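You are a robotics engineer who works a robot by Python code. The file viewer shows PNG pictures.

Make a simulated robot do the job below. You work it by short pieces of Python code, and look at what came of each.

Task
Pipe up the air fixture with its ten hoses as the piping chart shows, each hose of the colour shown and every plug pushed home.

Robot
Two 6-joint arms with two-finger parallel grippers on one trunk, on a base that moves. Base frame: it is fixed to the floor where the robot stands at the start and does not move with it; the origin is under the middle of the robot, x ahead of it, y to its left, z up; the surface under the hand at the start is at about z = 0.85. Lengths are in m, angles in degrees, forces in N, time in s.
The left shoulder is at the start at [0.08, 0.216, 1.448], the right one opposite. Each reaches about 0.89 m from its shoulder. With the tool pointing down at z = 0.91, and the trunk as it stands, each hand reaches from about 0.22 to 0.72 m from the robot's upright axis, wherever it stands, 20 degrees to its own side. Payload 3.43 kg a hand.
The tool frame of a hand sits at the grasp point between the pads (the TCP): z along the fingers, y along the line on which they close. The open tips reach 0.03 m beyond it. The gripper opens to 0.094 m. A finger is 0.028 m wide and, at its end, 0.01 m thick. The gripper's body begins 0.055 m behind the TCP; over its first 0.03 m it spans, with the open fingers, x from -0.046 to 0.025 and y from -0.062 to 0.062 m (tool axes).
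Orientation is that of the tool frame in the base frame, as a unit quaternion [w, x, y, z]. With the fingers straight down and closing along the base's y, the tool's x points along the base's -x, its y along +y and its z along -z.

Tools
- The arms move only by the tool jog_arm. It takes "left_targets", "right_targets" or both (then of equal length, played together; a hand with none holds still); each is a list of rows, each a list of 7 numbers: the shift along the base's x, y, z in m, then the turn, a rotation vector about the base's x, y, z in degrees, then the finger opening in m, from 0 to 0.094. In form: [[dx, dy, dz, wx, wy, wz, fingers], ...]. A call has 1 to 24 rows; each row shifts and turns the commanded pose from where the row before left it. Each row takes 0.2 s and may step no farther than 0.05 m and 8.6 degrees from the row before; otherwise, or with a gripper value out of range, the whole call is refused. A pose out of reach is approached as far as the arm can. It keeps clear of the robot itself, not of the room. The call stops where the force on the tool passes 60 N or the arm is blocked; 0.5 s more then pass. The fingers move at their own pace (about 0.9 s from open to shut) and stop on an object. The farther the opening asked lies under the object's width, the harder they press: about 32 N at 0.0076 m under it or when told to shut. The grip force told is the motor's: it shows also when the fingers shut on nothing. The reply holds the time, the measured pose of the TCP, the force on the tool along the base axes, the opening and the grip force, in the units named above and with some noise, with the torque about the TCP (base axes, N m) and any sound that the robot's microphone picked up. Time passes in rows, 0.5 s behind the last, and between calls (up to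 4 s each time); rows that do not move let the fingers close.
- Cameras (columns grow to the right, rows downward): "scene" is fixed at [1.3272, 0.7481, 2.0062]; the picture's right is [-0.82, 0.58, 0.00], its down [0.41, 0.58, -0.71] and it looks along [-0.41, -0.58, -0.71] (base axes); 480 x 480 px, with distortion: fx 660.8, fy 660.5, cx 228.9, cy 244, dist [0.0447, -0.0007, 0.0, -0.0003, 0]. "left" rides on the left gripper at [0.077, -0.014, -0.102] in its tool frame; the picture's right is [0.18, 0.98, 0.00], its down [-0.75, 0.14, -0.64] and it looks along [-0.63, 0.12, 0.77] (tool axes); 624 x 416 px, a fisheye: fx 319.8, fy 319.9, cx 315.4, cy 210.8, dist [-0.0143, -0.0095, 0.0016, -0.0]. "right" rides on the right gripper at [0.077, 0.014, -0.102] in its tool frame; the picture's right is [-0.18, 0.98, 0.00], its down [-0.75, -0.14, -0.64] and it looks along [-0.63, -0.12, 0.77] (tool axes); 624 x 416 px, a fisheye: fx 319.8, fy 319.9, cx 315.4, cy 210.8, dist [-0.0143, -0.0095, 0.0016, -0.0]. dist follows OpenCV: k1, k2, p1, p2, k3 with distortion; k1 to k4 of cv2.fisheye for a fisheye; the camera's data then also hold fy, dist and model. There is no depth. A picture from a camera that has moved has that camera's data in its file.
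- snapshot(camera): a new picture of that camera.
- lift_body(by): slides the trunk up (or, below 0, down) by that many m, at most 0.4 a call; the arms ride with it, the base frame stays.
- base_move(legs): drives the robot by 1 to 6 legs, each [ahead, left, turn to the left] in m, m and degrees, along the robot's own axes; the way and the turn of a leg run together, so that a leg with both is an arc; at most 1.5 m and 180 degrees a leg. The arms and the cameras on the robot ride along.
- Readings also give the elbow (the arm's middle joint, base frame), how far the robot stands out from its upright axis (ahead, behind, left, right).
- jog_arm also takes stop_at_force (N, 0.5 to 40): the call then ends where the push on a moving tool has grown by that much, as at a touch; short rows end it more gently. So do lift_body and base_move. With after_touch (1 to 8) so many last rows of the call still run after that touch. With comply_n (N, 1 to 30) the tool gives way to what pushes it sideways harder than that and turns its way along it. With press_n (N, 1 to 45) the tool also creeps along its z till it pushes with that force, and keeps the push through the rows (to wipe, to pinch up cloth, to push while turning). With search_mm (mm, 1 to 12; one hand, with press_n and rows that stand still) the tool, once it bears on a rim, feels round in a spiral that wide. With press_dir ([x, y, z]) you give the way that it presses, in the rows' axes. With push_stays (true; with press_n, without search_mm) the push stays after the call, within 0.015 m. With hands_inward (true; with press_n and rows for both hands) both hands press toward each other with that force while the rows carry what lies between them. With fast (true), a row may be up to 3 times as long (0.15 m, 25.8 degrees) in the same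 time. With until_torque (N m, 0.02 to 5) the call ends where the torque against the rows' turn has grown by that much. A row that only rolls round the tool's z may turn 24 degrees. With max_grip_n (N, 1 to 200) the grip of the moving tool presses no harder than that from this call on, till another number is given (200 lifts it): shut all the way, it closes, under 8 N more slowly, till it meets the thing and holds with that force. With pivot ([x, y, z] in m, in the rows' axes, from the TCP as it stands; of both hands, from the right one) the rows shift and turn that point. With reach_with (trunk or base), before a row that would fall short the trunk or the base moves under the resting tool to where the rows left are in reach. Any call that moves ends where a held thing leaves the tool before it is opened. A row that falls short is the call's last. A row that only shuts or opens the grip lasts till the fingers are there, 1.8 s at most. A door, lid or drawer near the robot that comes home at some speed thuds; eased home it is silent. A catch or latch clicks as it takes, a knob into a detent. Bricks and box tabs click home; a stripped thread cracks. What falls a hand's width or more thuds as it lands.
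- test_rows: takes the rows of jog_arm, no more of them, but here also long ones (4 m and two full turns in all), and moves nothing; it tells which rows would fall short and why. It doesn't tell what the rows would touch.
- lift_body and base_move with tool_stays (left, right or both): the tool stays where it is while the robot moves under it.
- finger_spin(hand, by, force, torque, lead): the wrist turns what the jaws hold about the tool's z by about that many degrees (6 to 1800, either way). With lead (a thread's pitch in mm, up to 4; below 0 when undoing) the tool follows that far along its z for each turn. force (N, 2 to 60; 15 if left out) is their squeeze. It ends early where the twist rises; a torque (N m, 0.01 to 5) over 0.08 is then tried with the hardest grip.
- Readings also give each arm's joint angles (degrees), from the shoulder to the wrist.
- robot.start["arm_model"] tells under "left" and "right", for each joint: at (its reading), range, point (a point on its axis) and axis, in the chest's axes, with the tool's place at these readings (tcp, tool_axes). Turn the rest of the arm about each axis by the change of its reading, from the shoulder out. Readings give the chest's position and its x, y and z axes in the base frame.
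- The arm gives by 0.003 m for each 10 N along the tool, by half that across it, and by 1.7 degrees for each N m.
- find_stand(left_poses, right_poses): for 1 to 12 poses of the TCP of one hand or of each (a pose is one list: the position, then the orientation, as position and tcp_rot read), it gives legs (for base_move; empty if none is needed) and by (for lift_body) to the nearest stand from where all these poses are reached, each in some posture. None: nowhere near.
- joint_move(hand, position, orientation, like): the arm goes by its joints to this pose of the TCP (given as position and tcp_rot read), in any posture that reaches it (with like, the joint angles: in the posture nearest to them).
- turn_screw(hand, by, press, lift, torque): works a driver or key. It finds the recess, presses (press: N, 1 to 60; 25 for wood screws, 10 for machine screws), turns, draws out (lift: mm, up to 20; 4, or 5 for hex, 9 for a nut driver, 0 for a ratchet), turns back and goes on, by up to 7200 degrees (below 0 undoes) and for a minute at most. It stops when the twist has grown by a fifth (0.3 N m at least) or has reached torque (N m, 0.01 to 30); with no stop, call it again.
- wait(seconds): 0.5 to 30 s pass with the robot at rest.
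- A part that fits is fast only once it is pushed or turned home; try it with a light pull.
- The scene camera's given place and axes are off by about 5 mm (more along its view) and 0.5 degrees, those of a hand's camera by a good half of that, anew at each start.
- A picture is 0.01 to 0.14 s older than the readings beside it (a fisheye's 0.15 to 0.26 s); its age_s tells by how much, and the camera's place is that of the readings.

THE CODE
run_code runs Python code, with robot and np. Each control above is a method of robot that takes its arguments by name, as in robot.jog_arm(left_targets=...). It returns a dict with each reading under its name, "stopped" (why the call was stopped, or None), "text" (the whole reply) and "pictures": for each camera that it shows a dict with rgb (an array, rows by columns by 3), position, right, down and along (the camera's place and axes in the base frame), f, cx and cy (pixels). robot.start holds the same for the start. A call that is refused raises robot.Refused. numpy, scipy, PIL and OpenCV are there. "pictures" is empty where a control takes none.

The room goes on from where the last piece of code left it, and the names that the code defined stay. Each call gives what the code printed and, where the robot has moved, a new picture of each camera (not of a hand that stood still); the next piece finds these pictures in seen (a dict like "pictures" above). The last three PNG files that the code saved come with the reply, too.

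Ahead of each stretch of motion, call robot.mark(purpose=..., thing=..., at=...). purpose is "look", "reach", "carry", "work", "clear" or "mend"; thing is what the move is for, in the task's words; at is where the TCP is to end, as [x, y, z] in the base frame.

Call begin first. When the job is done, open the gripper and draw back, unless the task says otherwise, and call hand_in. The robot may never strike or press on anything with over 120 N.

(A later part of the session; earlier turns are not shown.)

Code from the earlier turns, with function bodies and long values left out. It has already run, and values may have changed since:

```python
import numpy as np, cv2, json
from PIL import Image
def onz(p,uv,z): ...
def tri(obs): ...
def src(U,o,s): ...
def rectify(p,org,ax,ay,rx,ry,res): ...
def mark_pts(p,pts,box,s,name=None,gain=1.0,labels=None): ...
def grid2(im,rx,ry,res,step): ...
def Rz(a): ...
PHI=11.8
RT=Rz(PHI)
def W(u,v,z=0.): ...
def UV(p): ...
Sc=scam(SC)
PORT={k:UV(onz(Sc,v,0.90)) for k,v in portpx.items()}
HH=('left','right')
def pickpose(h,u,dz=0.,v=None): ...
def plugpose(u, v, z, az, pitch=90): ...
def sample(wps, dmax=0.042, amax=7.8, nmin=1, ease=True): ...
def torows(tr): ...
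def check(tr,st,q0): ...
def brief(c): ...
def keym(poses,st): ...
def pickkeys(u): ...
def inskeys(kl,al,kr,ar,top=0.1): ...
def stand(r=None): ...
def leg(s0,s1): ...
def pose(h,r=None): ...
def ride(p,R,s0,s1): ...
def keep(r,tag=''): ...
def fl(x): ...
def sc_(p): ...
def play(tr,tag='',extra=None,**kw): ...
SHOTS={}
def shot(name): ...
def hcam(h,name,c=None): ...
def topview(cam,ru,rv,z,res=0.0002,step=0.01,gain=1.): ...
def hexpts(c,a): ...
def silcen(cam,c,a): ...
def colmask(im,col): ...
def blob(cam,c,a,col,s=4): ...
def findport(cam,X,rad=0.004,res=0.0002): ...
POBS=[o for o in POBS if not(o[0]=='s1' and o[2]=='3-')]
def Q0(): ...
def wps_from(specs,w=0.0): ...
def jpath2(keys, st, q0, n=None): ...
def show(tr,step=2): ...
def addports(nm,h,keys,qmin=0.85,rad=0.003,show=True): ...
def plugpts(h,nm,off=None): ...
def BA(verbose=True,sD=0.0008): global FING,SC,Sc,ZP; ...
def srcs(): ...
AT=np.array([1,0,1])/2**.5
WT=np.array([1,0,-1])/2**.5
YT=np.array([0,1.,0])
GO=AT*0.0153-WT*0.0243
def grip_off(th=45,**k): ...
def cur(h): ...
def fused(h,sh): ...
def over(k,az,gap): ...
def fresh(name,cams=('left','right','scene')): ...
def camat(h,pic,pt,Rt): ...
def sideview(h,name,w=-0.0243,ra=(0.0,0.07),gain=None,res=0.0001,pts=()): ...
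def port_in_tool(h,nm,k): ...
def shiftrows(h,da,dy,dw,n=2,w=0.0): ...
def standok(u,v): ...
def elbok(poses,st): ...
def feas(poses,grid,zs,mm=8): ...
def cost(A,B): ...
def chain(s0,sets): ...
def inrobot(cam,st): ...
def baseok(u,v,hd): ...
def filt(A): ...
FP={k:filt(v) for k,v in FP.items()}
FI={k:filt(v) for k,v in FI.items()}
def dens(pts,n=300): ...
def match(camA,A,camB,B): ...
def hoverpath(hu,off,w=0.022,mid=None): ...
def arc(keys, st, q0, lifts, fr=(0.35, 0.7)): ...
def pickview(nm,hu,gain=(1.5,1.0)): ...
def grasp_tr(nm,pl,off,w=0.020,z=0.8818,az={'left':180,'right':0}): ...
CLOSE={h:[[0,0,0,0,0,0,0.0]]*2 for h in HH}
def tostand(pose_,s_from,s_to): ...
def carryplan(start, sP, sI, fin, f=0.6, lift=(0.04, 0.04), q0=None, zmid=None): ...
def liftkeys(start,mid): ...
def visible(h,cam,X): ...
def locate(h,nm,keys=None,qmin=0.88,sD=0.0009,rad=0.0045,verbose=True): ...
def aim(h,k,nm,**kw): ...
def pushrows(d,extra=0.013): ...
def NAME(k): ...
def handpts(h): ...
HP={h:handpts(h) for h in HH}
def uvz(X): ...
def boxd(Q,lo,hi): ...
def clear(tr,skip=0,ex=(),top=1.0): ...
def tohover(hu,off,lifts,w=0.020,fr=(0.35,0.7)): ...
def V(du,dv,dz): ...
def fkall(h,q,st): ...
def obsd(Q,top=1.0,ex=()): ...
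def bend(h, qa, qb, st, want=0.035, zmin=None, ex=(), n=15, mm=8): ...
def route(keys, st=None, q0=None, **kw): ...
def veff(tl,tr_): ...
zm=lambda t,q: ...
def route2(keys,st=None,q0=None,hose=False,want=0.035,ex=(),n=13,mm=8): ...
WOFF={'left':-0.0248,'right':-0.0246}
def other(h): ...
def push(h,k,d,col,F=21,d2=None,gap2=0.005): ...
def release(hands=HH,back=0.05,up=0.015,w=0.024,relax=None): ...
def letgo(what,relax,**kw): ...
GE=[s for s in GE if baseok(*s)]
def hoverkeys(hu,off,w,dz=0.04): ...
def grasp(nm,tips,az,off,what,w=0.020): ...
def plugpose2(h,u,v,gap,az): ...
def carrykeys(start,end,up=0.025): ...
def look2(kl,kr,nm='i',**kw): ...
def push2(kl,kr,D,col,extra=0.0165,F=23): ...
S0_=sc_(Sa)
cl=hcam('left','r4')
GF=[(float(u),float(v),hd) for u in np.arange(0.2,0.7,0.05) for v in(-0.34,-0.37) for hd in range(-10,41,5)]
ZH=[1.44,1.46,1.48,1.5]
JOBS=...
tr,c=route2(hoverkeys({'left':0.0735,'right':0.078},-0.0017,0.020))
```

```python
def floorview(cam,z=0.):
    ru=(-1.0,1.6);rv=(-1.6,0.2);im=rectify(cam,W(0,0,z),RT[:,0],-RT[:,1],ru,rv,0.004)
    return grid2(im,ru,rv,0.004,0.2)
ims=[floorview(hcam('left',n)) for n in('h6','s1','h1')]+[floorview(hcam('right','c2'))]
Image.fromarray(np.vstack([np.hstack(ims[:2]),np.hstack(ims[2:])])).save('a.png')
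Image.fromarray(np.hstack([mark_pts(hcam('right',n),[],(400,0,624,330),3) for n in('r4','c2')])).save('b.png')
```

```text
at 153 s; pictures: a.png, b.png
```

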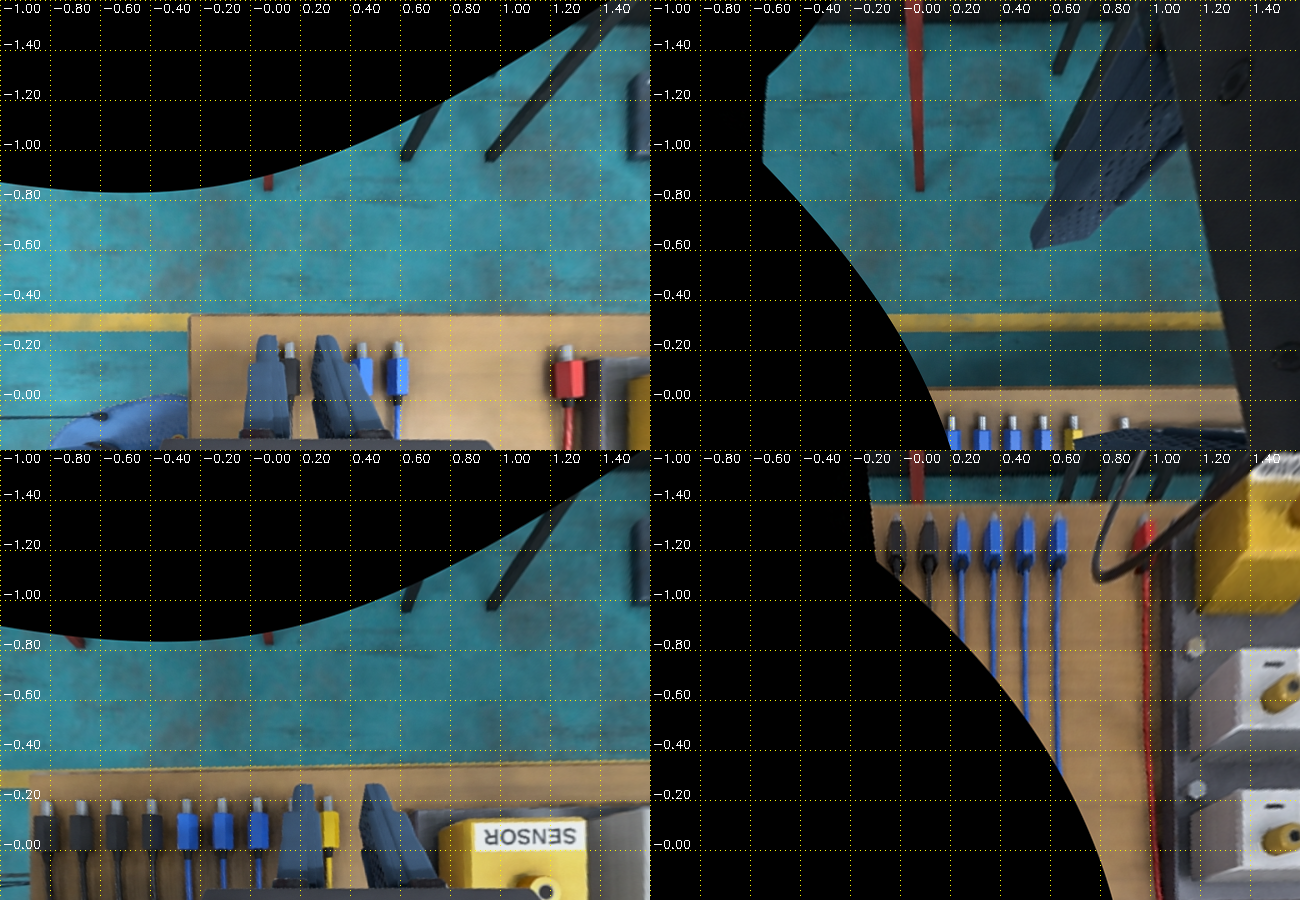

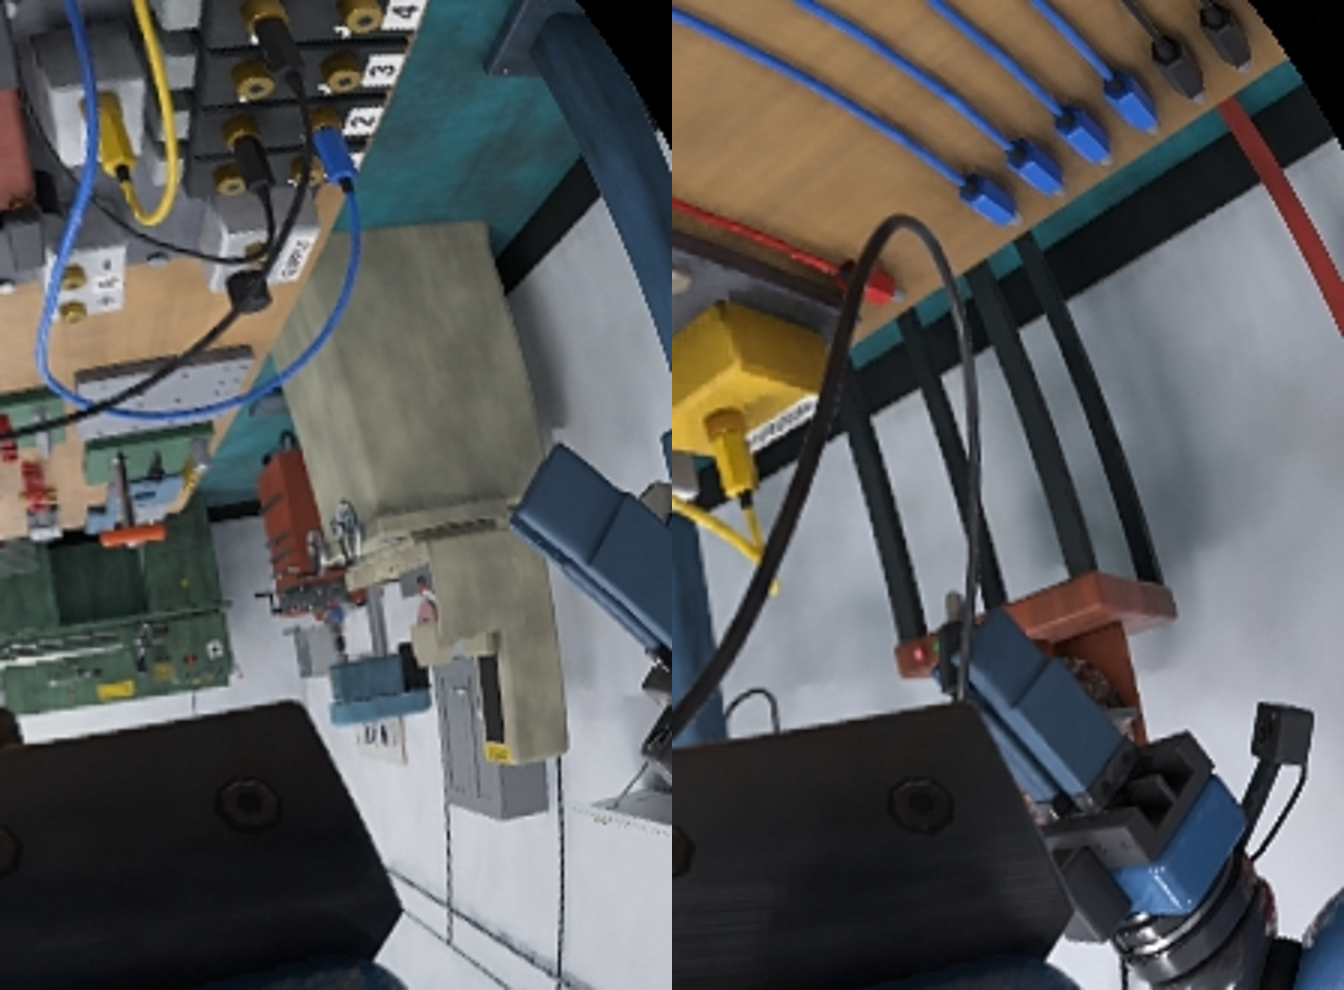

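```python
def legpath(s0,s1,n=12):
    a,l,t=leg(s0,s1);out=[]
    for f in np.linspace(0,1,n):
        tt=np.radians(t*f);Vm=np.eye(2) if abs(tt)<1e-6 else np.array([[np.sin(tt),-(1-np.cos(tt))],[1-np.cos(tt),np.sin(tt)]])/tt
        q=UV(W(s0[0],s0[1])+Rz(PHI-90+s0[2])@np.r_[Vm@(np.array([a,l])*f),0]);out.append((q[0],q[1],s0[2]+t*f,s0[3]))
    return out
def relpose(st,ahead,left,z,az):
    a=np.radians(st[2]);return plugpose(st[0]+ahead*np.sin(a)+left*np.cos(a),st[1]+ahead*np.cos(a)-left*np.sin(a),z,st[2]+az)
def drivecheck(stands,poses):
    ss=[s for a,b in zip(stands,stands[1:]) for s in legpath(a,b)]
    print('base: table leg %.3f'%min(np.hypot(s[0]-0.041,s[1]-0.05) for s in ss),'red leg %.3f'%min(np.hypot(s[0]-0.07,s[1]+0.85) for s in ss),'ok',all(baseok(*s[:3]) for s in ss[1:]))
    for h in HH:
        T_=[ride(*poses[h],stands[0],s) for s in ss];print(h,'min clearance %.3f'%min(obsd(uvz(p+HP[h]@R.T)).min() for p,R in T_),[np.round(UV(p+R@GO)[:2],2).tolist() for p,R in T_[::4]+T_[-1:]])
sP=stand();VIA=(-0.315,-0.29,42,sP[3]);sF=(0.33,-0.34,5,sP[3])
CP={'left':relpose(sP,0.44,0.32,1.08,-40),'right':relpose(sP,0.37,0.10,1.08,5)}
drivecheck([sP,VIA,sF],CP)
def grasp(nm,tips,az,off,what,w=0.020):
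    pl={}
    for h,b in zip(HH,(0.0003,0.001)):
        a=np.radians(az[h]);pl[h]=np.array(tips[h])-np.array([np.sin(a),np.cos(a)])*(0.0425-0.0153+b)
    g=grasp_tr(nm,pl,off,w=w,z=0.8817,az=az)
    robot.mark(purpose='reach',thing=what+' plugs',at=fl(g['left'][0][-1]))
    r=play(g,'grasp',extra=CLOSE)
    fresh('g',HH);Image.fromarray(np.hstack([sideview(h,'g',ra=(-0.01,0.05)) for h in HH])).save('b.png')
    for h in HH: WOFF[h]=0.5*(0.8572-pose(h)[0][2])+0.5*-0.0245
    print(WOFF);return r
r=grasp('h6',{'left':(0.0714,0.0380),'right':(0.0772,0.6032)},{'left':180,'right':0},-0.0016,'black hose')
HZ=[0.98]
tr,c=route2(carrykeys({h:cur(h) for h in HH},CP,0.022),hose=True)
```

```text
base: table leg 0.392 red leg 0.480 ok True
left min clearance 0.072 [[0.2, 0.08], [0.19, -0.02], [0.2, -0.11], [0.22, -0.18], [0.41, -0.12], [0.58, -0.03], [0.69, 0.07]]
right min clearance 0.090 [[0.07, 0.27], [0.02, 0.15], [0.0, 0.02], [0.01, -0.08], [0.18, -0.08], [0.35, -0.04], [0.46, 0.02]]
grasp t=155.1 stopped=None
  left uvz=[0.0701 0.0823 0.8817] F=[0.0, -0.5, 0.8] w=0.0147 g=31.9 q=[ -15.   -8.   84.  -39. -100.  -59.]
  right uvz=[0.075  0.5592 0.8815] F=[-0.1, -0.2, 0.3] w=0.0148 g=31.5 q=[-29.   6.  68. -43. -89. -70.]
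  stand=[-0.3113  0.275  75.2191  1.5004]
  left_mean force: [-0.39, -0.55, 1.14]
  right_mean force: [0.02, -0.01, 1.04]
  left joints allow a turn about the tool's z of: [110.0, -230.0]
  right joints allow a turn about the tool's z of: [240.0, -100.0]
  stops so far: 1
{'left': np.float64(-0.02450000000000004), 'right': np.float64(-0.024399999999999995)}
hose bottom [[0.073, 0.837], [0.072, 0.825], [0.074, 0.843], [0.084, 0.874], [0.1, 0.914], [0.118, 0.958], [0.134, 1.0]]
20 {'m': np.float64(8.0), 'mm': {'left': np.float64(8.0), 'right': np.float64(12.0)}, 'jump': np.float64(7.79), 'gap': np.float64(0.18), 'elb': np.float64(1.14), 'sing': np.float64(88.7), 'qe': {'left': array([  43.,   -4.,  120.,   46., -103.,  -67.]), 'right': array([-68.,  -2., 118., -39., -91.,  53.])}}
0 [0.07  0.067 0.857] [0.075 0.574 0.857] span 0.508
3 [0.076 0.072 0.898] [0.069 0.537 0.902] span 0.465
6 [0.088 0.073 0.929] [0.059 0.488 0.937] span 0.416
9 [0.108 0.076 0.961] [0.057 0.436 0.973] span 0.364
12 [0.136 0.078 0.998] [0.061 0.383 1.008] span 0.313
15 [0.166 0.079 1.036] [0.067 0.33  1.042] span 0.269
18 [0.193 0.078 1.075] [0.072 0.279 1.076] span 0.235
19 [0.196 0.078 1.08 ] [0.072 0.273 1.08 ] span 0.231
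{'left': {'table': 0.026, 'fix': 0.171, 'chart': 0.378, 'plug': ('SENSOR', 0.158)}, 'right': {'table': 0.026, 'fix': 0.226, 'chart': 0.266, 'plug': ('C-', 0.237)}}
at 155 s; pictures: scene, right, left, b.png
```

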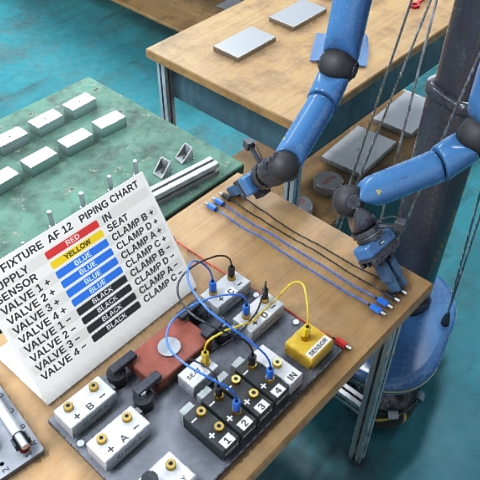

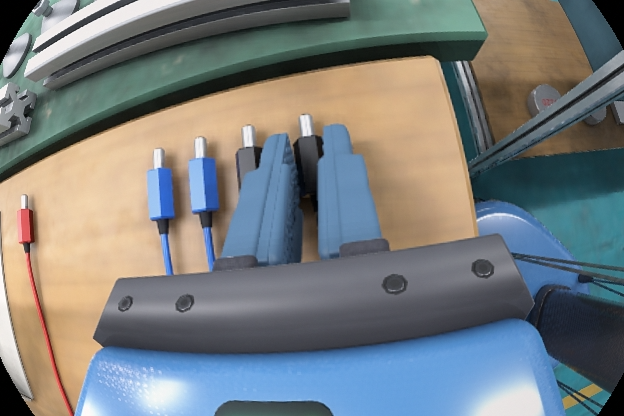

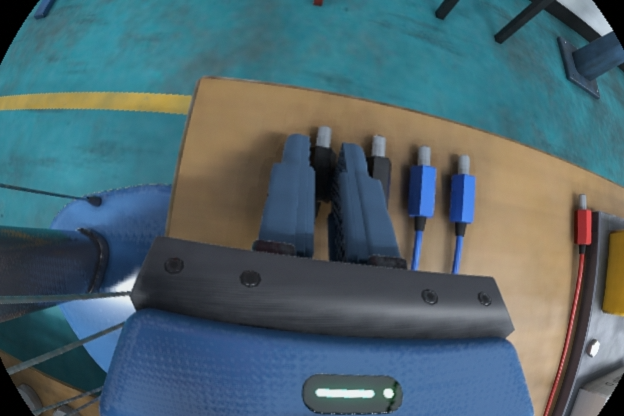

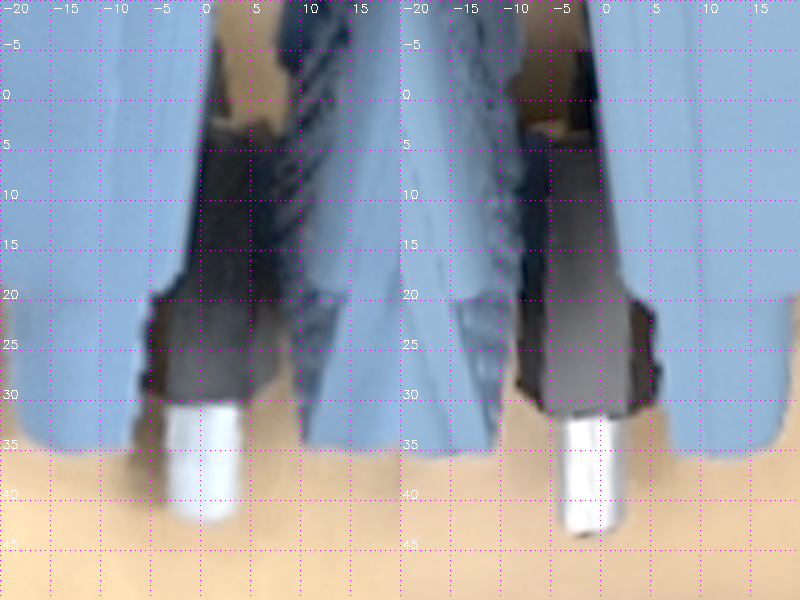

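```python
TIP={'left':(0.0423,0.0003),'right':(0.0434,-0.0008)}
CPR={'left':(0.48,0.28,1.10,-40),'right':(0.43,0.04,1.10,10)}
CP={h:relpose(sP,*CPR[h]) for h in HH};drivecheck([sP,VIA,sF],CP)
tr,c=route2(carrykeys({h:cur(h) for h in HH},CP,0.022),hose=True)
t=robot.test_rows(**{h+'_targets':torows(tr[h]) for h in HH});print(t['text'])
```

```text
base: table leg 0.392 red leg 0.480 ok True
left min clearance 0.016 [[0.22, 0.13], [0.2, 0.04], [0.2, -0.05], [0.21, -0.12], [0.39, -0.07], [0.55, 0.02], [0.65, 0.11]]
right min clearance 0.023 [[0.11, 0.35], [0.05, 0.23], [0.01, 0.1], [0.0, 0.0], [0.15, 0.0], [0.3, 0.04], [0.41, 0.08]]
hose bottom [[0.073, 0.837], [0.073, 0.836], [0.079, 0.858], [0.097, 0.891], [0.123, 0.932], [0.148, 0.976], [0.17, 1.019]]
20 {'m': np.float64(7.99), 'mm': {'left': np.float64(8.0), 'right': np.float64(13.0)}, 'jump': np.float64(6.5), 'gap': np.float64(0.18), 'elb': np.float64(1.14), 'sing': np.float64(83.23), 'qe': {'left': array([ 33.,  -2., 121.,  43., -99., -58.]), 'right': array([-51.,  -6., 126., -28., -83.,  35.])}}
0 [0.07  0.067 0.857] [0.075 0.574 0.857] span 0.508
3 [0.076 0.076 0.9  ] [0.069 0.547 0.905] span 0.471
6 [0.091 0.085 0.935] [0.062 0.513 0.943] span 0.429
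9 [0.118 0.096 0.972] [0.069 0.476 0.981] span 0.383
12 [0.152 0.107 1.011] [0.085 0.435 1.02 ] span 0.335
15 [0.188 0.117 1.052] [0.101 0.392 1.058] span 0.289
18 [0.221 0.126 1.094] [0.114 0.351 1.095] span 0.250
19 [0.225 0.127 1.1  ] [0.115 0.346 1.1  ] span 0.245
{'left': {'table': 0.028, 'fix': 0.165, 'chart': 0.377, 'plug': ('SENSOR', 0.141)}, 'right': {'table': 0.029, 'fix': 0.23, 'chart': 0.265, 'plug': ('C-', 0.23)}}
every row is in reach
at 155 s; pictures: scene
```

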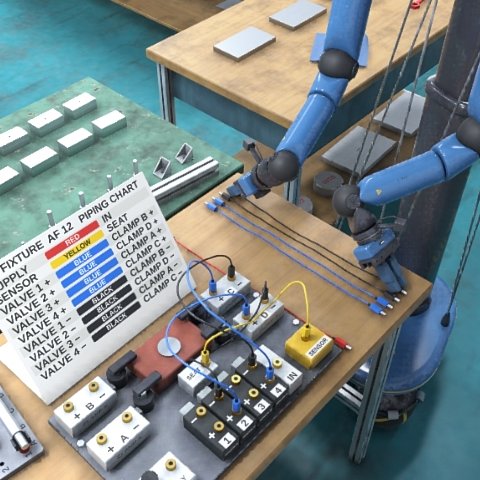

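```python
import inspect
for n in ['keep','play','cur','pose','stand','leg','relpose','drivecheck','sample','check','clear','route2','hoverkeys','carrykeys','plugpose2','look2','push2','push','letgo','grasp','pickview','fresh','sideview','topview','show']:
    try:
        s=src(n) if isinstance(src(n),str) else None
        if s: print(s)
    except Exception as e:
        try:
            s=src(globals()[n])
            if isinstance(s,str): print(s)
        except Exception as e2:
            print(n,'ERR',e,e2)
```

```text
keep ERR src() missing 2 required positional arguments: 'o' and 's' src() missing 2 required positional arguments: 'o' and 's'
play ERR src() missing 2 required positional arguments: 'o' and 's' src() missing 2 required positional arguments: 'o' and 's'
cur ERR src() missing 2 required positional arguments: 'o' and 's' src() missing 2 required positional arguments: 'o' and 's'
pose ERR src() missing 2 required positional arguments: 'o' and 's' src() missing 2 required positional arguments: 'o' and 's'
stand ERR src() missing 2 required positional arguments: 'o' and 's' src() missing 2 required positional arguments: 'o' and 's'
leg ERR src() missing 2 required positional arguments: 'o' and 's' src() missing 2 required positional arguments: 'o' and 's'
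relpose ERR src() missing 2 required positional arguments: 'o' and 's' src() missing 2 required positional arguments: 'o' and 's'
drivecheck ERR src() missing 2 required positional arguments: 'o' and 's' src() missing 2 required positional arguments: 'o' and 's'
sample ERR src() missing 2 required positional arguments: 'o' and 's' src() missing 2 required positional arguments: 'o' and 's'
check ERR src() missing 2 required positional arguments: 'o' and 's' src() missing 2 required positional arguments: 'o' and 's'
clear ERR src() missing 2 required positional arguments: 'o' and 's' src() missing 2 required positional arguments: 'o' and 's'
route2 ERR src() missing 2 required positional arguments: 'o' and 's' src() missing 2 required positional arguments: 'o' and 's'
hoverkeys ERR src() missing 2 required positional arguments: 'o' and 's' src() missing 2 required positional arguments: 'o' and 's'
carrykeys ERR src() missing 2 required positional arguments: 'o' and 's' src() missing 2 required positional arguments: 'o' and 's'
plugpose2 ERR src() missing 2 required positional arguments: 'o' and 's' src() missing 2 required positional arguments: 'o' and 's'
look2 ERR src() missing 2 required positional arguments: 'o' and 's' src() missing 2 required positional arguments: 'o' and 's'
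push2 ERR src() missing 2 required positional arguments: 'o' and 's' src() missing 2 required positional arguments: 'o' and 's'
push ERR src() missing 2 required positional arguments: 'o' and 's' src() missing 2 required positional arguments: 'o' and 's'
letgo ERR src() missing 2 required positional arguments: 'o' and 's' src() missing 2 required positional arguments: 'o' and 's'
grasp ERR src() missing 2 required positional arguments: 'o' and 's' src() missing 2 required positional arguments: 'o' and 's'
pickview ERR src() missing 2 required positional arguments: 'o' and 's' src() missing 2 required positional arguments: 'o' and 's'
fresh ERR src() missing 2 required positional arguments: 'o' and 's' src() missing 2 required positional arguments: 'o' and 's'
sideview ERR src() missing 2 required positional arguments: 'o' and 's' src() missing 2 required positional arguments: 'o' and 's'
topview ERR src() missing 2 required positional arguments: 'o' and 's' src() missing 2 required positional arguments: 'o' and 's'
show ERR src() missing 2 required positional arguments: 'o' and 's' src() missing 2 required positional arguments: 'o' and 's'
at 155 s; pictures: none, as the robot has not moved
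```

```python
show(tr,2)
print(sP,VIA,sF if 'sF' in globals() else None,stand())
```

```text
0 [0.07  0.067 0.857] [0.075 0.574 0.857] span 0.508
2 [0.073 0.074 0.89 ] [0.072 0.558 0.893] span 0.484
4 [0.08  0.079 0.911] [0.065 0.536 0.917] span 0.458
6 [0.091 0.085 0.935] [0.062 0.513 0.943] span 0.429
8 [0.108 0.092 0.959] [0.065 0.489 0.968] span 0.399
10 [0.128 0.1   0.984] [0.074 0.463 0.994] span 0.367
12 [0.152 0.107 1.011] [0.085 0.435 1.02 ] span 0.335
14 [0.176 0.114 1.038] [0.096 0.406 1.045] span 0.304
16 [0.2   0.12  1.066] [0.106 0.378 1.07 ] span 0.275
18 [0.221 0.126 1.094] [0.114 0.351 1.095] span 0.250
19 [0.225 0.127 1.1  ] [0.115 0.346 1.1  ] span 0.245
(np.float64(-0.311011171943598), np.float64(0.2750111469127564), np.float64(75.22515432206214), np.float64(1.5004)) (-0.315, -0.29, 42, np.float64(1.5004)) (0.33, -0.34, 5, np.float64(1.5004)) (np.float64(-0.3113252817654107), np.float64(0.27504768483608), np.float64(75.21913483122073), np.float64(1.5004))
at 155 s; pictures: none, as the robot has not moved
```

```python
robot.mark(purpose='carry',thing='black hose (V3- to A-)',at=fl(tr['left'][0][-1]))
r=play(tr,'lift')
if not r['stopped']:
    robot.mark(purpose='carry',thing='black hose (V3- to A-)',at=fl(ride(*pose('left'),stand(),sF)[0]))
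    s0=stand()
    r=keep(robot.base_move(legs=[leg(s0,VIA),leg(VIA,sF)]),'drive')
```

```text
lift t=159.5 stopped=None
  left uvz=[0.2111 0.1068 1.1149] F=[-0.3, -0.2, -0.4] w=0.0147 g=31.7 q=[ 33.  -2. 121.  43. -99. -58.]
  right uvz=[0.091  0.3443 1.1154] F=[0.5, 0.2, 0.3] w=0.0148 g=31.5 q=[-51.  -6. 126. -28. -83.  35.]
  stand=[-0.3111  0.2752 75.2191  1.5004]
  left joints allow a turn about the tool's z of: [110.0, -230.0]
  right joints allow a turn about the tool's z of: [130.0, -200.0]
  stops so far: 1
drive t=167.0 stopped=None
  left uvz=[0.6667 0.0963 1.1128] F=[-0.8, 1.2, -0.5] w=0.0146 g=31.4 q=[ 33.  -2. 121.  43. -99. -58.]
  right uvz=[0.4023 0.0643 1.1153] F=[-0.2, 0.2, -0.8] w=0.0148 g=32.0 q=[-51.  -6. 126. -28. -83.  35.]
  stand=[ 0.3325 -0.3391  4.908   1.5003]
  stops so far: 1
at 167 s; pictures: scene, right, left
```

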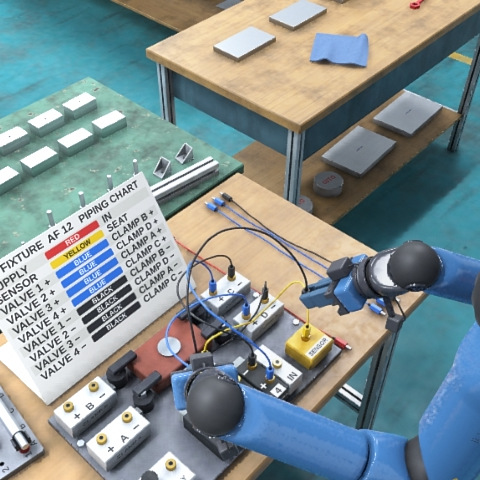

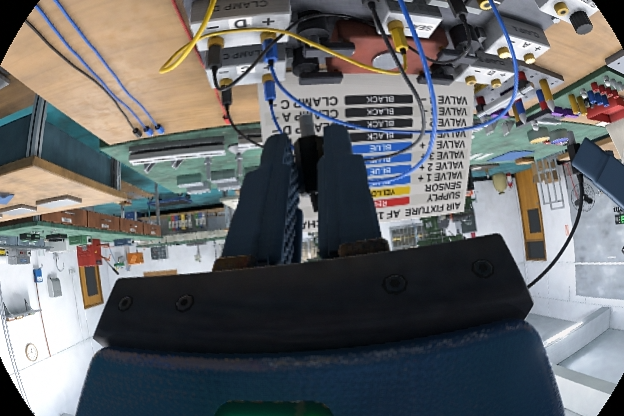

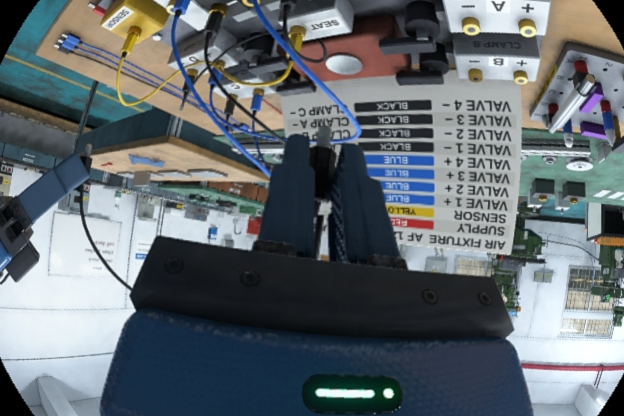

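```python
fresh('f1')
ks=['3-','3+','1-','1+','A-','A+','B-','B+','IN','SUPPLY','2+','2-','4+','4-']
P_=np.array([W(*PORT[k]) for k in ks])
mark_pts(hcam('left','f1'),P_,(100,0,600,220),3,'a.png',1.3,ks)
mark_pts(hcam('right','f1'),P_,(130,0,624,220),3,'b.png',1.3,ks)
mark_pts(sc_(SHOTS['f1']['pics']['scene']),P_,(40,200,360,480),4,'c.png',1.1,ks)
print(UV(hcam('left','f1')['position']),UV(hcam('right','f1')['position']))
```

```text
[ 0.7284 -0.0229  1.1307] [ 0.3863 -0.0574  1.1337]
at 167 s; pictures: a.png, b.png, c.png
```

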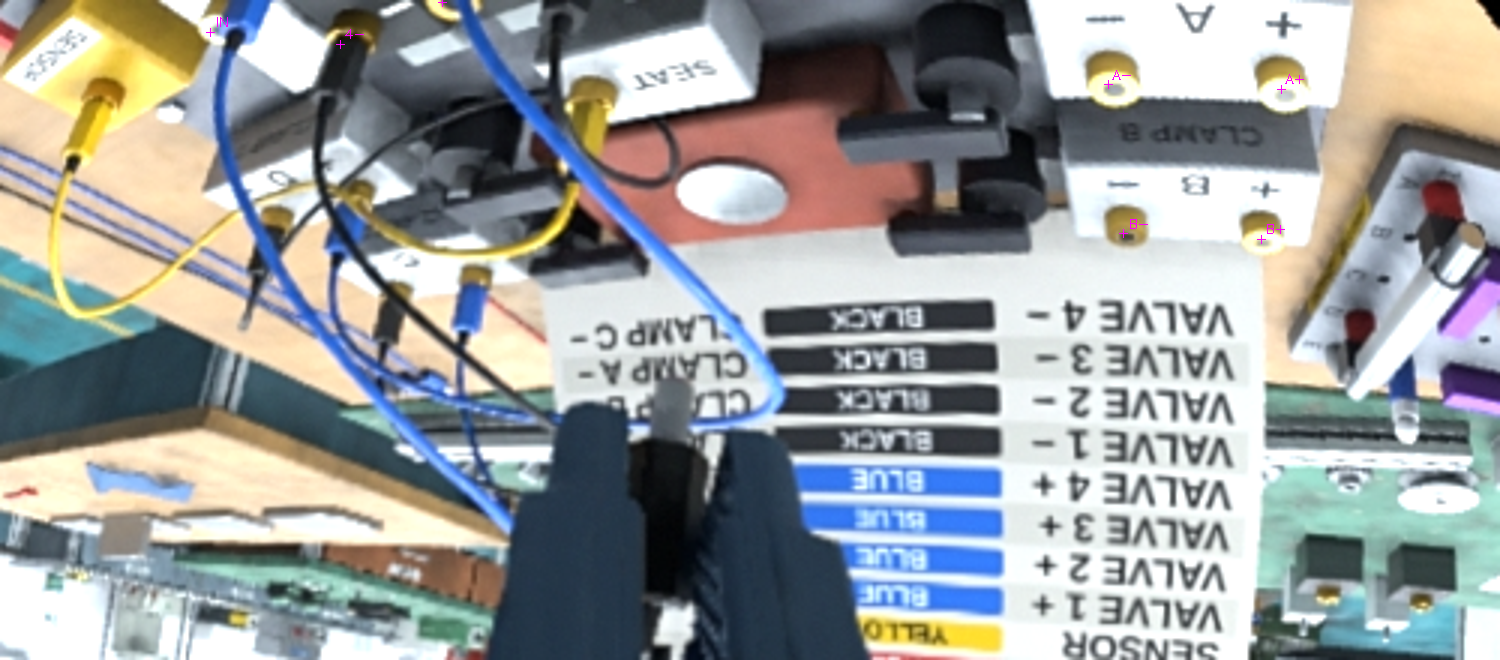

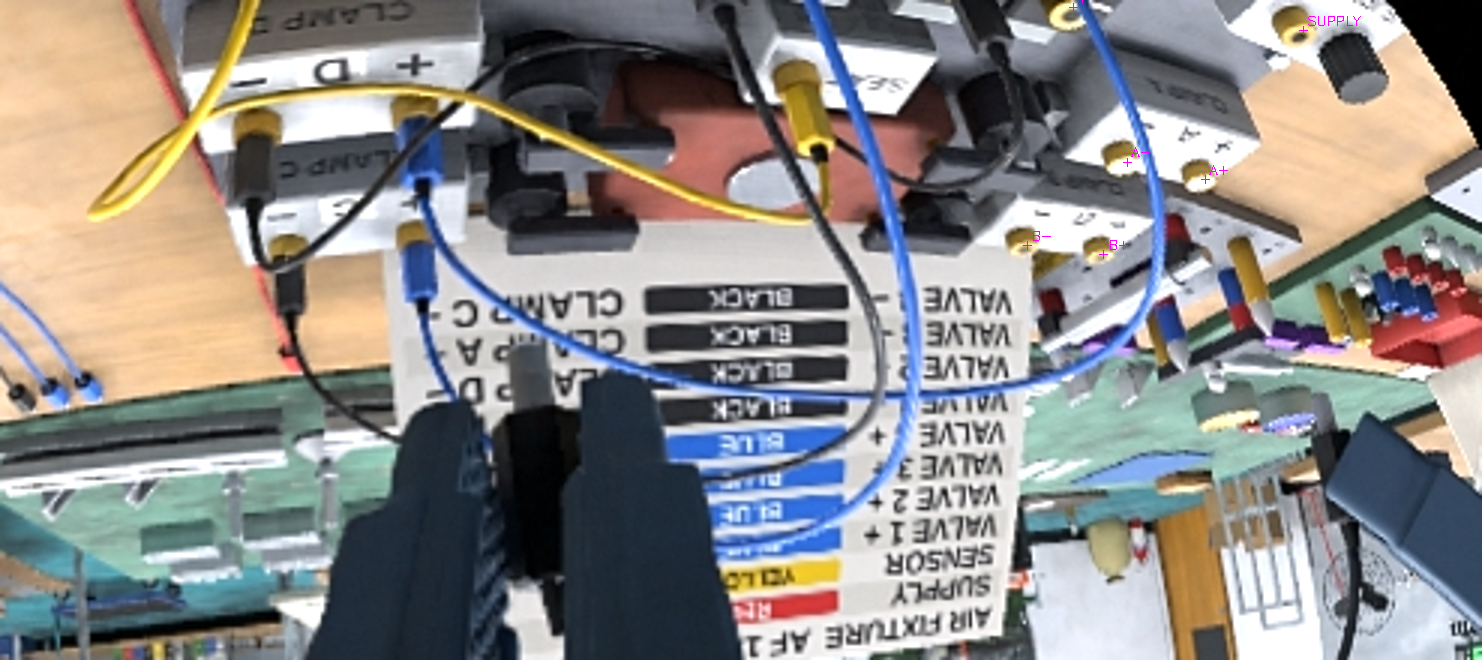

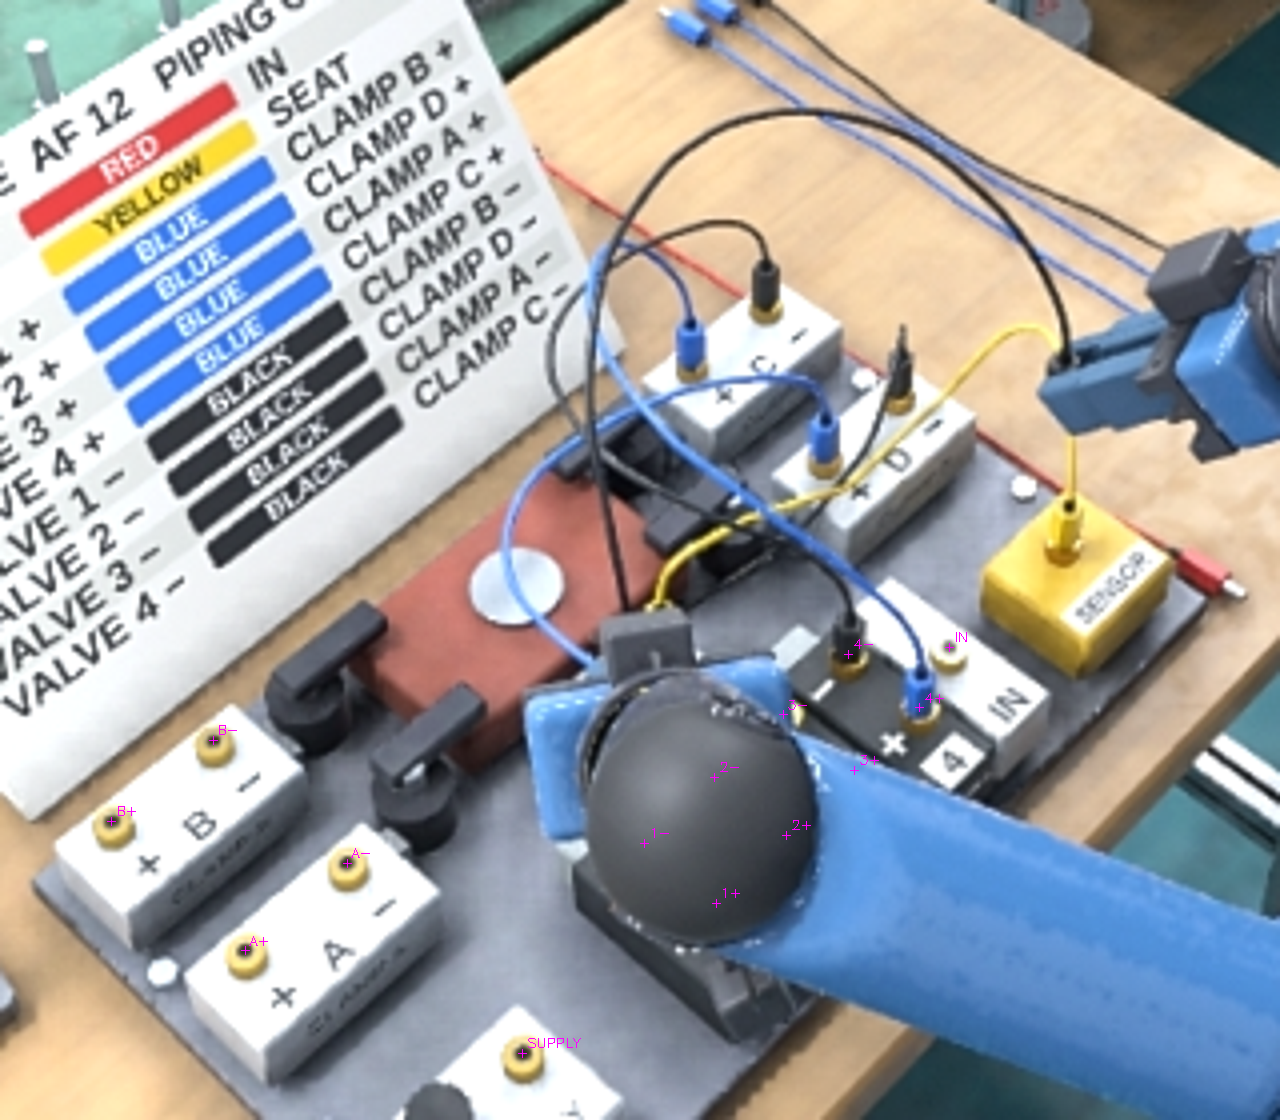

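```python
cl,cr=hcam('left','f1'),hcam('right','f1');cs=sc_(SHOTS['f1']['pics']['scene'])
def S(pts,o,s): return np.array([src(np.array(p,float),np.array(o,float),s) for p in pts])
A=S([(465,5),(490,60),(540,118),(600,180),(660,250),(720,315),(765,370),(780,395),(765,412),(720,422),(640,425),(550,420),(470,405),(400,385),(350,345),(332,300),(335,260)],(100,0),3)
B=S([(1087,5),(1115,65),(1140,125),(1155,190),(1157,260),(1140,320),(1100,358),(1030,382),(950,394),(850,398),(750,392),(650,378),(570,350),(500,308),(450,265),(428,220),(422,190)],(130,0),3)
print(np.round(match(cl,A,cr,B)[::2],3))
# 4+ blue: left vs scene
A=S([(232,42),(220,100),(228,170),(265,245),(310,320),(370,395),(440,465),(508,530)],(100,0),3)
B=S([(922,672),(905,625),(860,580),(790,530),(710,470),(640,400),(600,330),(593,280)],(40,200),4)
print(np.round(match(cl,A,cs,B)[::3],3))
A=S([(326,100),(320,160),(335,220),(380,280),(450,340),(510,390),(555,425)],(100,0),3)
B=S([(850,620),(835,580),(790,545),(720,510),(650,480),(590,440),(560,390)],(40,200),4)
print(np.round(match(cl,A,cs,B)[::3],3))
print(HP['right'].round(3).tolist()); print(GO,AT,WT,YT)
```

```text
[[0.584 0.104 0.96 ]
 [0.595 0.109 0.985]
 [0.603 0.116 0.995]
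 [0.609 0.124 1.003]
 [0.615 0.133 1.01 ]
 [0.621 0.143 1.016]
 [0.625 0.153 1.022]
 [0.63  0.166 1.027]
 [0.633 0.181 1.031]
 [0.633 0.208 1.032]
 [0.611 0.248 1.029]
 [0.593 0.249 1.03 ]
 [0.573 0.248 1.031]
 [0.531 0.278 1.018]
 [0.506 0.277 1.015]
 [0.48  0.274 1.01 ]
 [0.46  0.262 1.008]
 [0.439 0.251 1.001]
 [0.415 0.245 0.982]
 [0.402 0.239 0.957]]
[[0.483 0.1   0.938]
 [0.48  0.107 0.953]
 [0.486 0.11  0.972]
 [0.492 0.115 0.988]
 [0.498 0.123 1.001]
 [0.505 0.131 1.012]
 [0.511 0.139 1.023]
 [0.517 0.147 1.033]
 [0.523 0.157 1.042]
 [0.527 0.168 1.049]
 [0.53  0.18  1.055]
 [0.533 0.194 1.061]
 [0.528 0.223 1.064]
 [0.478 0.315 1.054]]
[[0.483 0.147 0.935]
 [0.478 0.154 0.944]
 [0.484 0.154 0.96 ]
 [0.49  0.157 0.974]
 [0.496 0.161 0.986]
 [0.502 0.167 0.994]
 [0.507 0.174 1.001]
 [0.512 0.182 1.007]
 [0.517 0.191 1.011]
 [0.523 0.199 1.016]
 [0.529 0.207 1.021]
 [0.535 0.215 1.026]
 [0.538 0.23  1.028]
 [0.509 0.302 1.01 ]]
[[-0.014, -0.022, 0.03], [-0.014, -0.022, 0.0], [-0.014, 0.022, 0.03], [-0.014, 0.022, 0.0], [0.014, -0.022, 0.03], [0.014, -0.022, 0.0], [0.014, 0.022, 0.03], [0.014, 0.022, 0.0], [-0.014, -0.03, -0.03], [-0.014, 0.03, -0.03], [0.014, -0.03, -0.03], [0.014, 0.03, -0.03], [-0.025, -0.048, -0.055], [-0.025, -0.048, -0.105], [-0.025, 0.0, -0.055], [-0.025, 0.0, -0.105], [-0.025, 0.048, -0.055], [-0.025, 0.048, -0.105], [0.025, -0.048, -0.055], [0.025, -0.048, -0.105], [0.025, 0.0, -0.055], [0.025, 0.0, -0.105], [0.025, 0.048, -0.055], [0.025, 0.048, -0.105], [-0.046, -0.018, -0.055], [-0.046, -0.018, -0.09], [-0.046, 0.018, -0.055], [-0.046, 0.018, -0.09], [0.065, -0.002, -0.125], [0.065, -0.002, -0.095], [0.065, 0.032, -0.125], [0.065, 0.032, -0.095], [0.099, -0.002, -0.125], [0.099, -0.002, -0.095], [0.099, 0.032, -0.125], [0.099, 0.032, -0.095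], [0.042, 0.0, -0.14], [0.042, 0.0, -0.205], [0.03, 0.03, -0.14], [0.03, 0.03, -0.205], [0.0, 0.042, -0.14], [0.0, 0.042, -0.205], [-0.03, 0.03, -0.14], [-0.03, 0.03, -0.205], [-0.042, 0.0, -0.14], [-0.042, 0.0, -0.205], [-0.03, -0.03, -0.14], [-0.03, -0.03, -0.205], [-0.0, -0.042, -0.14], [-0.0, -0.042, -0.205], [0.03, -0.03, -0.14], [0.03, -0.03, -0.205]]
[-0.0064  0.      0.028 ] [0.7071 0.     0.7071] [ 0.7071  0.     -0.7071] [0. 1. 0.]
at 167 s; pictures: none, as the robot has not moved
```

```python
st=stand();print(st)
for h,k,azs in(('left','A-',range(-70,-9,5)),('right','3-',range(-15,26,5))):
    print(h,[(a,round(keym([(h,plugpose2(h,*PORT[k][:2],g,a)) for g in(-0.02,0.014,0.06)],st))) for a in azs])
print({h:np.round(UV(cur(h)[0]+cur(h)[1]@GO),3) for h in HH})
```

```text
(np.float64(0.3324659093933995), np.float64(-0.33907762988911533), np.float64(4.908024775778326), np.float64(1.5003))
left [(-70, -99), (-65, -99), (-60, 1), (-55, 15), (-50, 23), (-45, 29), (-40, 31), (-35, 34), (-30, 37), (-25, 40), (-20, 44), (-15, 47), (-10, 50)]
right [(-15, 25), (-10, 31), (-5, 36), (0, 40), (5, 43), (10, 46), (15, 49), (20, 52), (25, 54)]
{'left': array([0.653, 0.116, 1.098]), 'right': array([0.409, 0.088, 1.1  ])}
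at 167 s; pictures: none, as the robot has not moved
```

```python
HOSES={'2+':np.array([[0.5805,0.0967,0.91],[0.5805,0.0967,0.945],[0.584,0.104,0.965],[0.595,0.109,0.985],[0.609,0.124,1.003],[0.621,0.143,1.016],[0.63,0.166,1.027],[0.633,0.208,1.032],[0.611,0.248,1.029],[0.531,0.278,1.018],[0.46,0.262,1.008],[0.402,0.239,0.957]]),
'4+':np.array([[0.4845,0.0974,0.91],[0.4845,0.0974,0.945],[0.486,0.108,0.972],[0.498,0.123,1.001],[0.511,0.139,1.023],[0.523,0.157,1.042],[0.53,0.18,1.055],[0.528,0.223,1.064],[0.478,0.315,1.054]]),
'4-':np.array([[0.485,0.1433,0.91],[0.485,0.1433,0.945],[0.49,0.157,0.974],[0.502,0.167,0.994],[0.517,0.191,1.011],[0.535,0.215,1.026],[0.538,0.23,1.028],[0.509,0.302,1.01]]),
'2-':np.array([[0.581,0.1429,0.91],[0.581,0.1429,0.95],[0.585,0.17,0.97],[0.58,0.22,0.96]])}
def handcloud(h):
    P=[]
    for z in np.linspace(-0.055,0.03,10):
        hw=np.interp(z,[-0.055,-0.03,0,0.03],[0.034,0.03,0.022,0.018])
        for x in(-0.014,0,0.014):
            for y in np.linspace(-hw,hw,5): P.append([x,y,z])
    for z in(-0.055,-0.07,-0.085,-0.105):
        for x in np.linspace(-0.025,0.025,5):
            for y in np.linspace(-0.048,0.048,9): P.append([x,y,z])
        for y in(-0.018,0,0.018): P.append([-0.046,y,z])
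    for a in np.linspace(0,0.043,5): P.append(AT*a+WT*-0.0245)
    return np.r_[np.array(P),HP[h][28:]]
HC={h:handcloud(h) for h in HH}
def hosed(tr):
    for h,(ps,Rs,ws) in tr.items():
        out={}
        for k,L in HOSES.items():
            Ld=np.concatenate([np.linspace(a,b,8) for a,b in zip(L,L[1:])])
            d=[np.linalg.norm(uvz(p+HC[h]@R.T)[:,None]-Ld[None],axis=2).min() for p,R in zip(ps,Rs.as_matrix())]
            out[k]=(round(float(min(d)),3),int(np.argmin(d)))
        print(h,out)
def pp(h,u,v,gap,az): return plugpose2(h,u,v,gap,az)+(0.,)
kA,k3=PORT['A-'],PORT['3-']
wp={'left':[cur('left')+(0.,),pp('left',0.715,0.165,0.125,-38),pp('left',0.735,0.21,0.06,-40),pp('left',kA[0],kA[1],0.014,-40)],
    'right':[cur('right')+(0.,),pp('right',0.49,0.07,0.125,10),pp('right',0.528,0.10,0.055,6),pp('right',k3[0],k3[1],0.014,6)]}
tr=sample(wp,dmax=0.03);c=check(tr,stand(),Q0());print(len(tr['left'][0]),brief(c));show(tr,1);print(clear(tr));hosed(tr)
```

```text
10 {'m': np.float64(15.85), 'mm': {'left': np.float64(16.0), 'right': np.float64(24.0)}, 'jump': np.float64(8.12), 'gap': np.float64(0.17), 'elb': np.float64(1.14), 'sing': np.float64(64.92), 'qe': {'left': array([ 32.,  21.,  64.,  45., -77., -84.]), 'right': array([-56.,  15.,  73., -40., -65.,  65.])}}
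0 [0.653 0.116 1.098] [0.409 0.088 1.1  ] span 0.246
1 [0.668 0.126 1.094] [0.428 0.08  1.096] span 0.245
2 [0.691 0.141 1.084] [0.457 0.071 1.086] span 0.244
3 [0.708 0.157 1.072] [0.481 0.069 1.073] span 0.244
4 [0.72  0.172 1.056] [0.499 0.072 1.056] span 0.242
5 [0.73  0.188 1.034] [0.515 0.082 1.032] span 0.240
6 [0.735 0.204 1.009] [0.526 0.095 1.005] span 0.236
7 [0.734 0.218 0.985] [0.532 0.11  0.982] span 0.229
8 [0.732 0.23  0.962] [0.534 0.133 0.962] span 0.220
9 [0.731 0.235 0.953] [0.534 0.143 0.954] span 0.217
{'left': {'table': np.float64(0.072), 'fix': np.float64(0.022), 'chart': np.float64(0.186), 'plug': ('2+', np.float64(0.098))}, 'right': {'table': np.float64(0.073), 'fix': np.float64(0.023), 'chart': np.float64(0.277), 'plug': ('4+', np.float64(0.006))}}
left {'2+': (0.067, 0), '4+': (0.133, 0), '4-': (0.159, 0), '2-': (0.132, 0)}
right {'2+': (0.03, 9), '4+': (0.01, 9), '4-': (0.027, 9), '2-': (0.03, 9)}
at 167 s; pictures: none, as the robot has not moved
```

```python
robot.mark(purpose='carry',thing='black hose (V3- to A-)',at=fl(tr['left'][0][-1]))
r=play(tr,'hover')
```

```text
hover t=168.7 stopped=None
  left uvz=[0.7227 0.1381 1.0904] F=[0.0, 0.2, 0.3] w=0.0146 g=32.7 q=[ 36.   8. 104.  44. -97. -66.]
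  right uvz=[0.4604 0.0455 1.0969] F=[0.8, -0.6, 0.0] w=0.0147 g=32.0 q=[-60.   0. 115. -34. -85.  46.]
  stand=[ 0.3295 -0.3387  4.9388  1.5011]
  right hand out of reach, approached as far as the arm can: row 3 (row 3: the arm would meet the robot's body; short by 0.018 m and 1.0 degrees)
  left joints allow a turn about the tool's z of: [100.0, -230.0]
  right joints allow a turn about the tool's z of: [120.0, -210.0]
  stops so far: 1
at 169 s; pictures: scene, right, left
```

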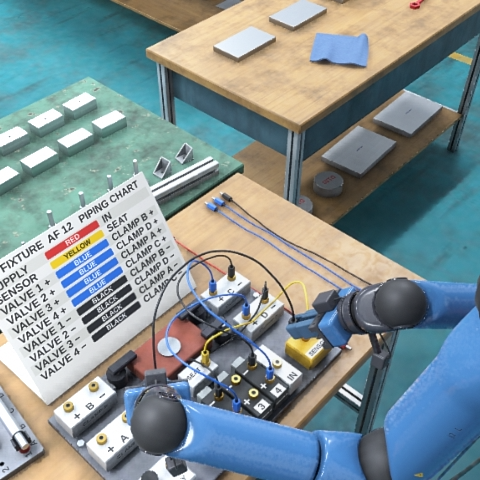

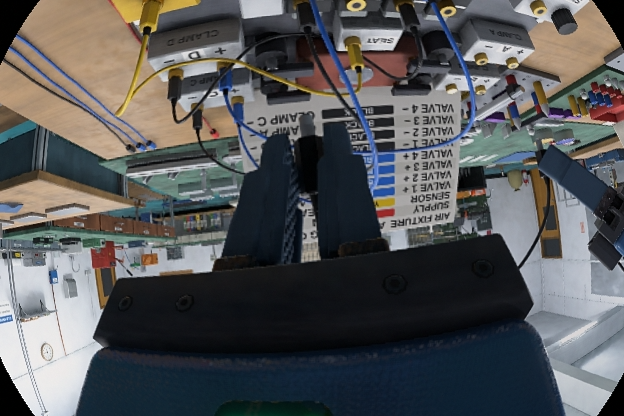

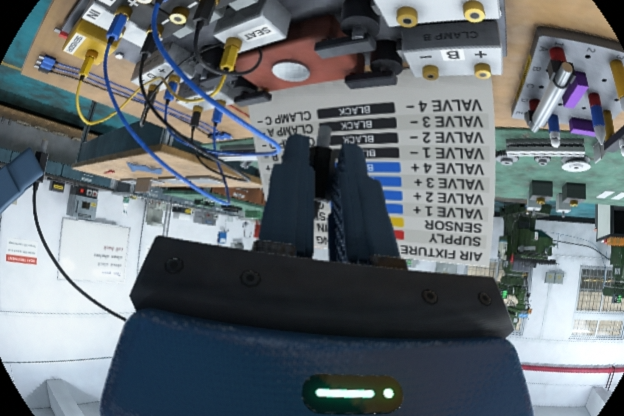

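```python
def test(tr):
    rows={h+'_targets':torows(tr[h])[:24] for h in tr}
    t=robot.test_rows(**rows);print(t['text'][:900]);return t
print({h:np.round(UV(cur(h)[0]+cur(h)[1]@GO),3) for h in HH},{h:np.round(UV(cur(h)[0])-UV(pose(h)[0]),4) for h in HH})
for mid in [(0.492,0.082,0.10,10),(0.49,0.09,0.095,12)]:
    wp={'left':[cur('left')+(0.,),pp('left',0.722,0.18,0.10,-39),pp('left',0.735,0.212,0.052,-40),pp('left',kA[0],kA[1],0.014,-40)],
        'right':[cur('right')+(0.,),pp('right',*mid),pp('right',0.526,0.105,0.05,8),pp('right',k3[0],k3[1],0.014,6)]}
    tr=sample(wp,dmax=0.03);c=check(tr,stand(),Q0());print(len(tr['left'][0]),brief(c));show(tr,1);hosed(tr);test(tr)
```

```text
{'left': array([0.708, 0.158, 1.075]), 'right': array([0.465, 0.069, 1.082])} {'left': array([0., 0., 0.]), 'right': array([0., 0., 0.])}
8 {'m': np.float64(18.9), 'mm': {'left': np.float64(19.0), 'right': np.float64(31.0)}, 'jump': np.float64(7.68), 'gap': np.float64(0.17), 'elb': np.float64(1.14), 'sing': np.float64(64.82), 'qe': {'left': array([ 32.,  21.,  64.,  45., -77., -84.]), 'right': array([-56.,  16.,  72., -40., -65.,  65.])}}
0 [0.708 0.158 1.075] [0.465 0.069 1.082] span 0.258
1 [0.713 0.165 1.063] [0.475 0.073 1.068] span 0.256
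2 [0.72  0.177 1.044] [0.489 0.08  1.045] span 0.250
3 [0.728 0.19  1.023] [0.505 0.088 1.023] span 0.245
4 [0.734 0.205 1.002] [0.521 0.099 1.001] span 0.238
5 [0.734 0.218 0.982] [0.53  0.112 0.981] span 0.230
6 [0.732 0.23  0.961] [0.534 0.133 0.962] span 0.220
7 [0.731 0.235 0.953] [0.534 0.143 0.954] span 0.217
left {'2+': (0.074, 2), '4+': (0.164, 0), '4-': (0.174, 2), '2-': (0.133, 7)}
right {'2+': (0.03, 7), '4+': (0.01, 7), '4-': (0.027, 7), '2-': (0.03, 7)}
right hand would fall short: row 1, 2, 3, 4, 5, 6, 7 (row 1: the arm would meet the robot's body; short by 0.016 m and 1.0 degrees; another posture of the arm reaches the last pose; with reach_with the robot looks for a place from which the rows are in reach)
8 {'m': np.float64(18.66), 'mm': {'left': np.float64(19.0), 'right': np.float64(32.0)}, 'jump': np.float64(8.26), 'gap': np.float64(0.17), 'elb': np.float64(1.14), 'sing': np.float64(64.82), 'qe': {'left': array([ 32.,  21.,  64.,  45., -77., -84.]), 'right': array([-56.,  16.,  72., -40., -65.,  65.])}}
0 [0.708 0.158 1.075] [0.465 0.069 1.082] span 0.258
1 [0.712 0.163 1.065] [0.472 0.076 1.067] span 0.256
2 [0.719 0.175 1.047] [0.485 0.086 1.044] span 0.250
3 [0.727 0.188 1.026] [0.501 0.094 1.022] span 0.245
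4 [0.734 0.204 1.003] [0.52  0.101 1.001] span 0.238
5 [0.734 0.218 0.981] [0.531 0.11  0.981] span 0.230
6 [0.732 0.23  0.961] [0.534 0.132 0.962] span 0.220
7 [0.731 0.235 0.953] [0.534 0.143 0.954] span 0.217
left {'2+': (0.074, 2), '4+': (0.164, 0), '4-': (0.174, 2), '2-': (0.133, 7)}
right {'2+': (0.03, 7), '4+': (0.01, 7), '4-': (0.027, 7), '2-': (0.03, 7)}
right hand would fall short: row 2, 3, 4, 5, 6, 7 (row 2: the arm would meet the robot's body; short by 0.026 m and 0.0 degrees; another posture of the arm reaches the last pose; with reach_with the robot looks for a place from which the rows are in reach)
at 169 s; pictures: scene
```

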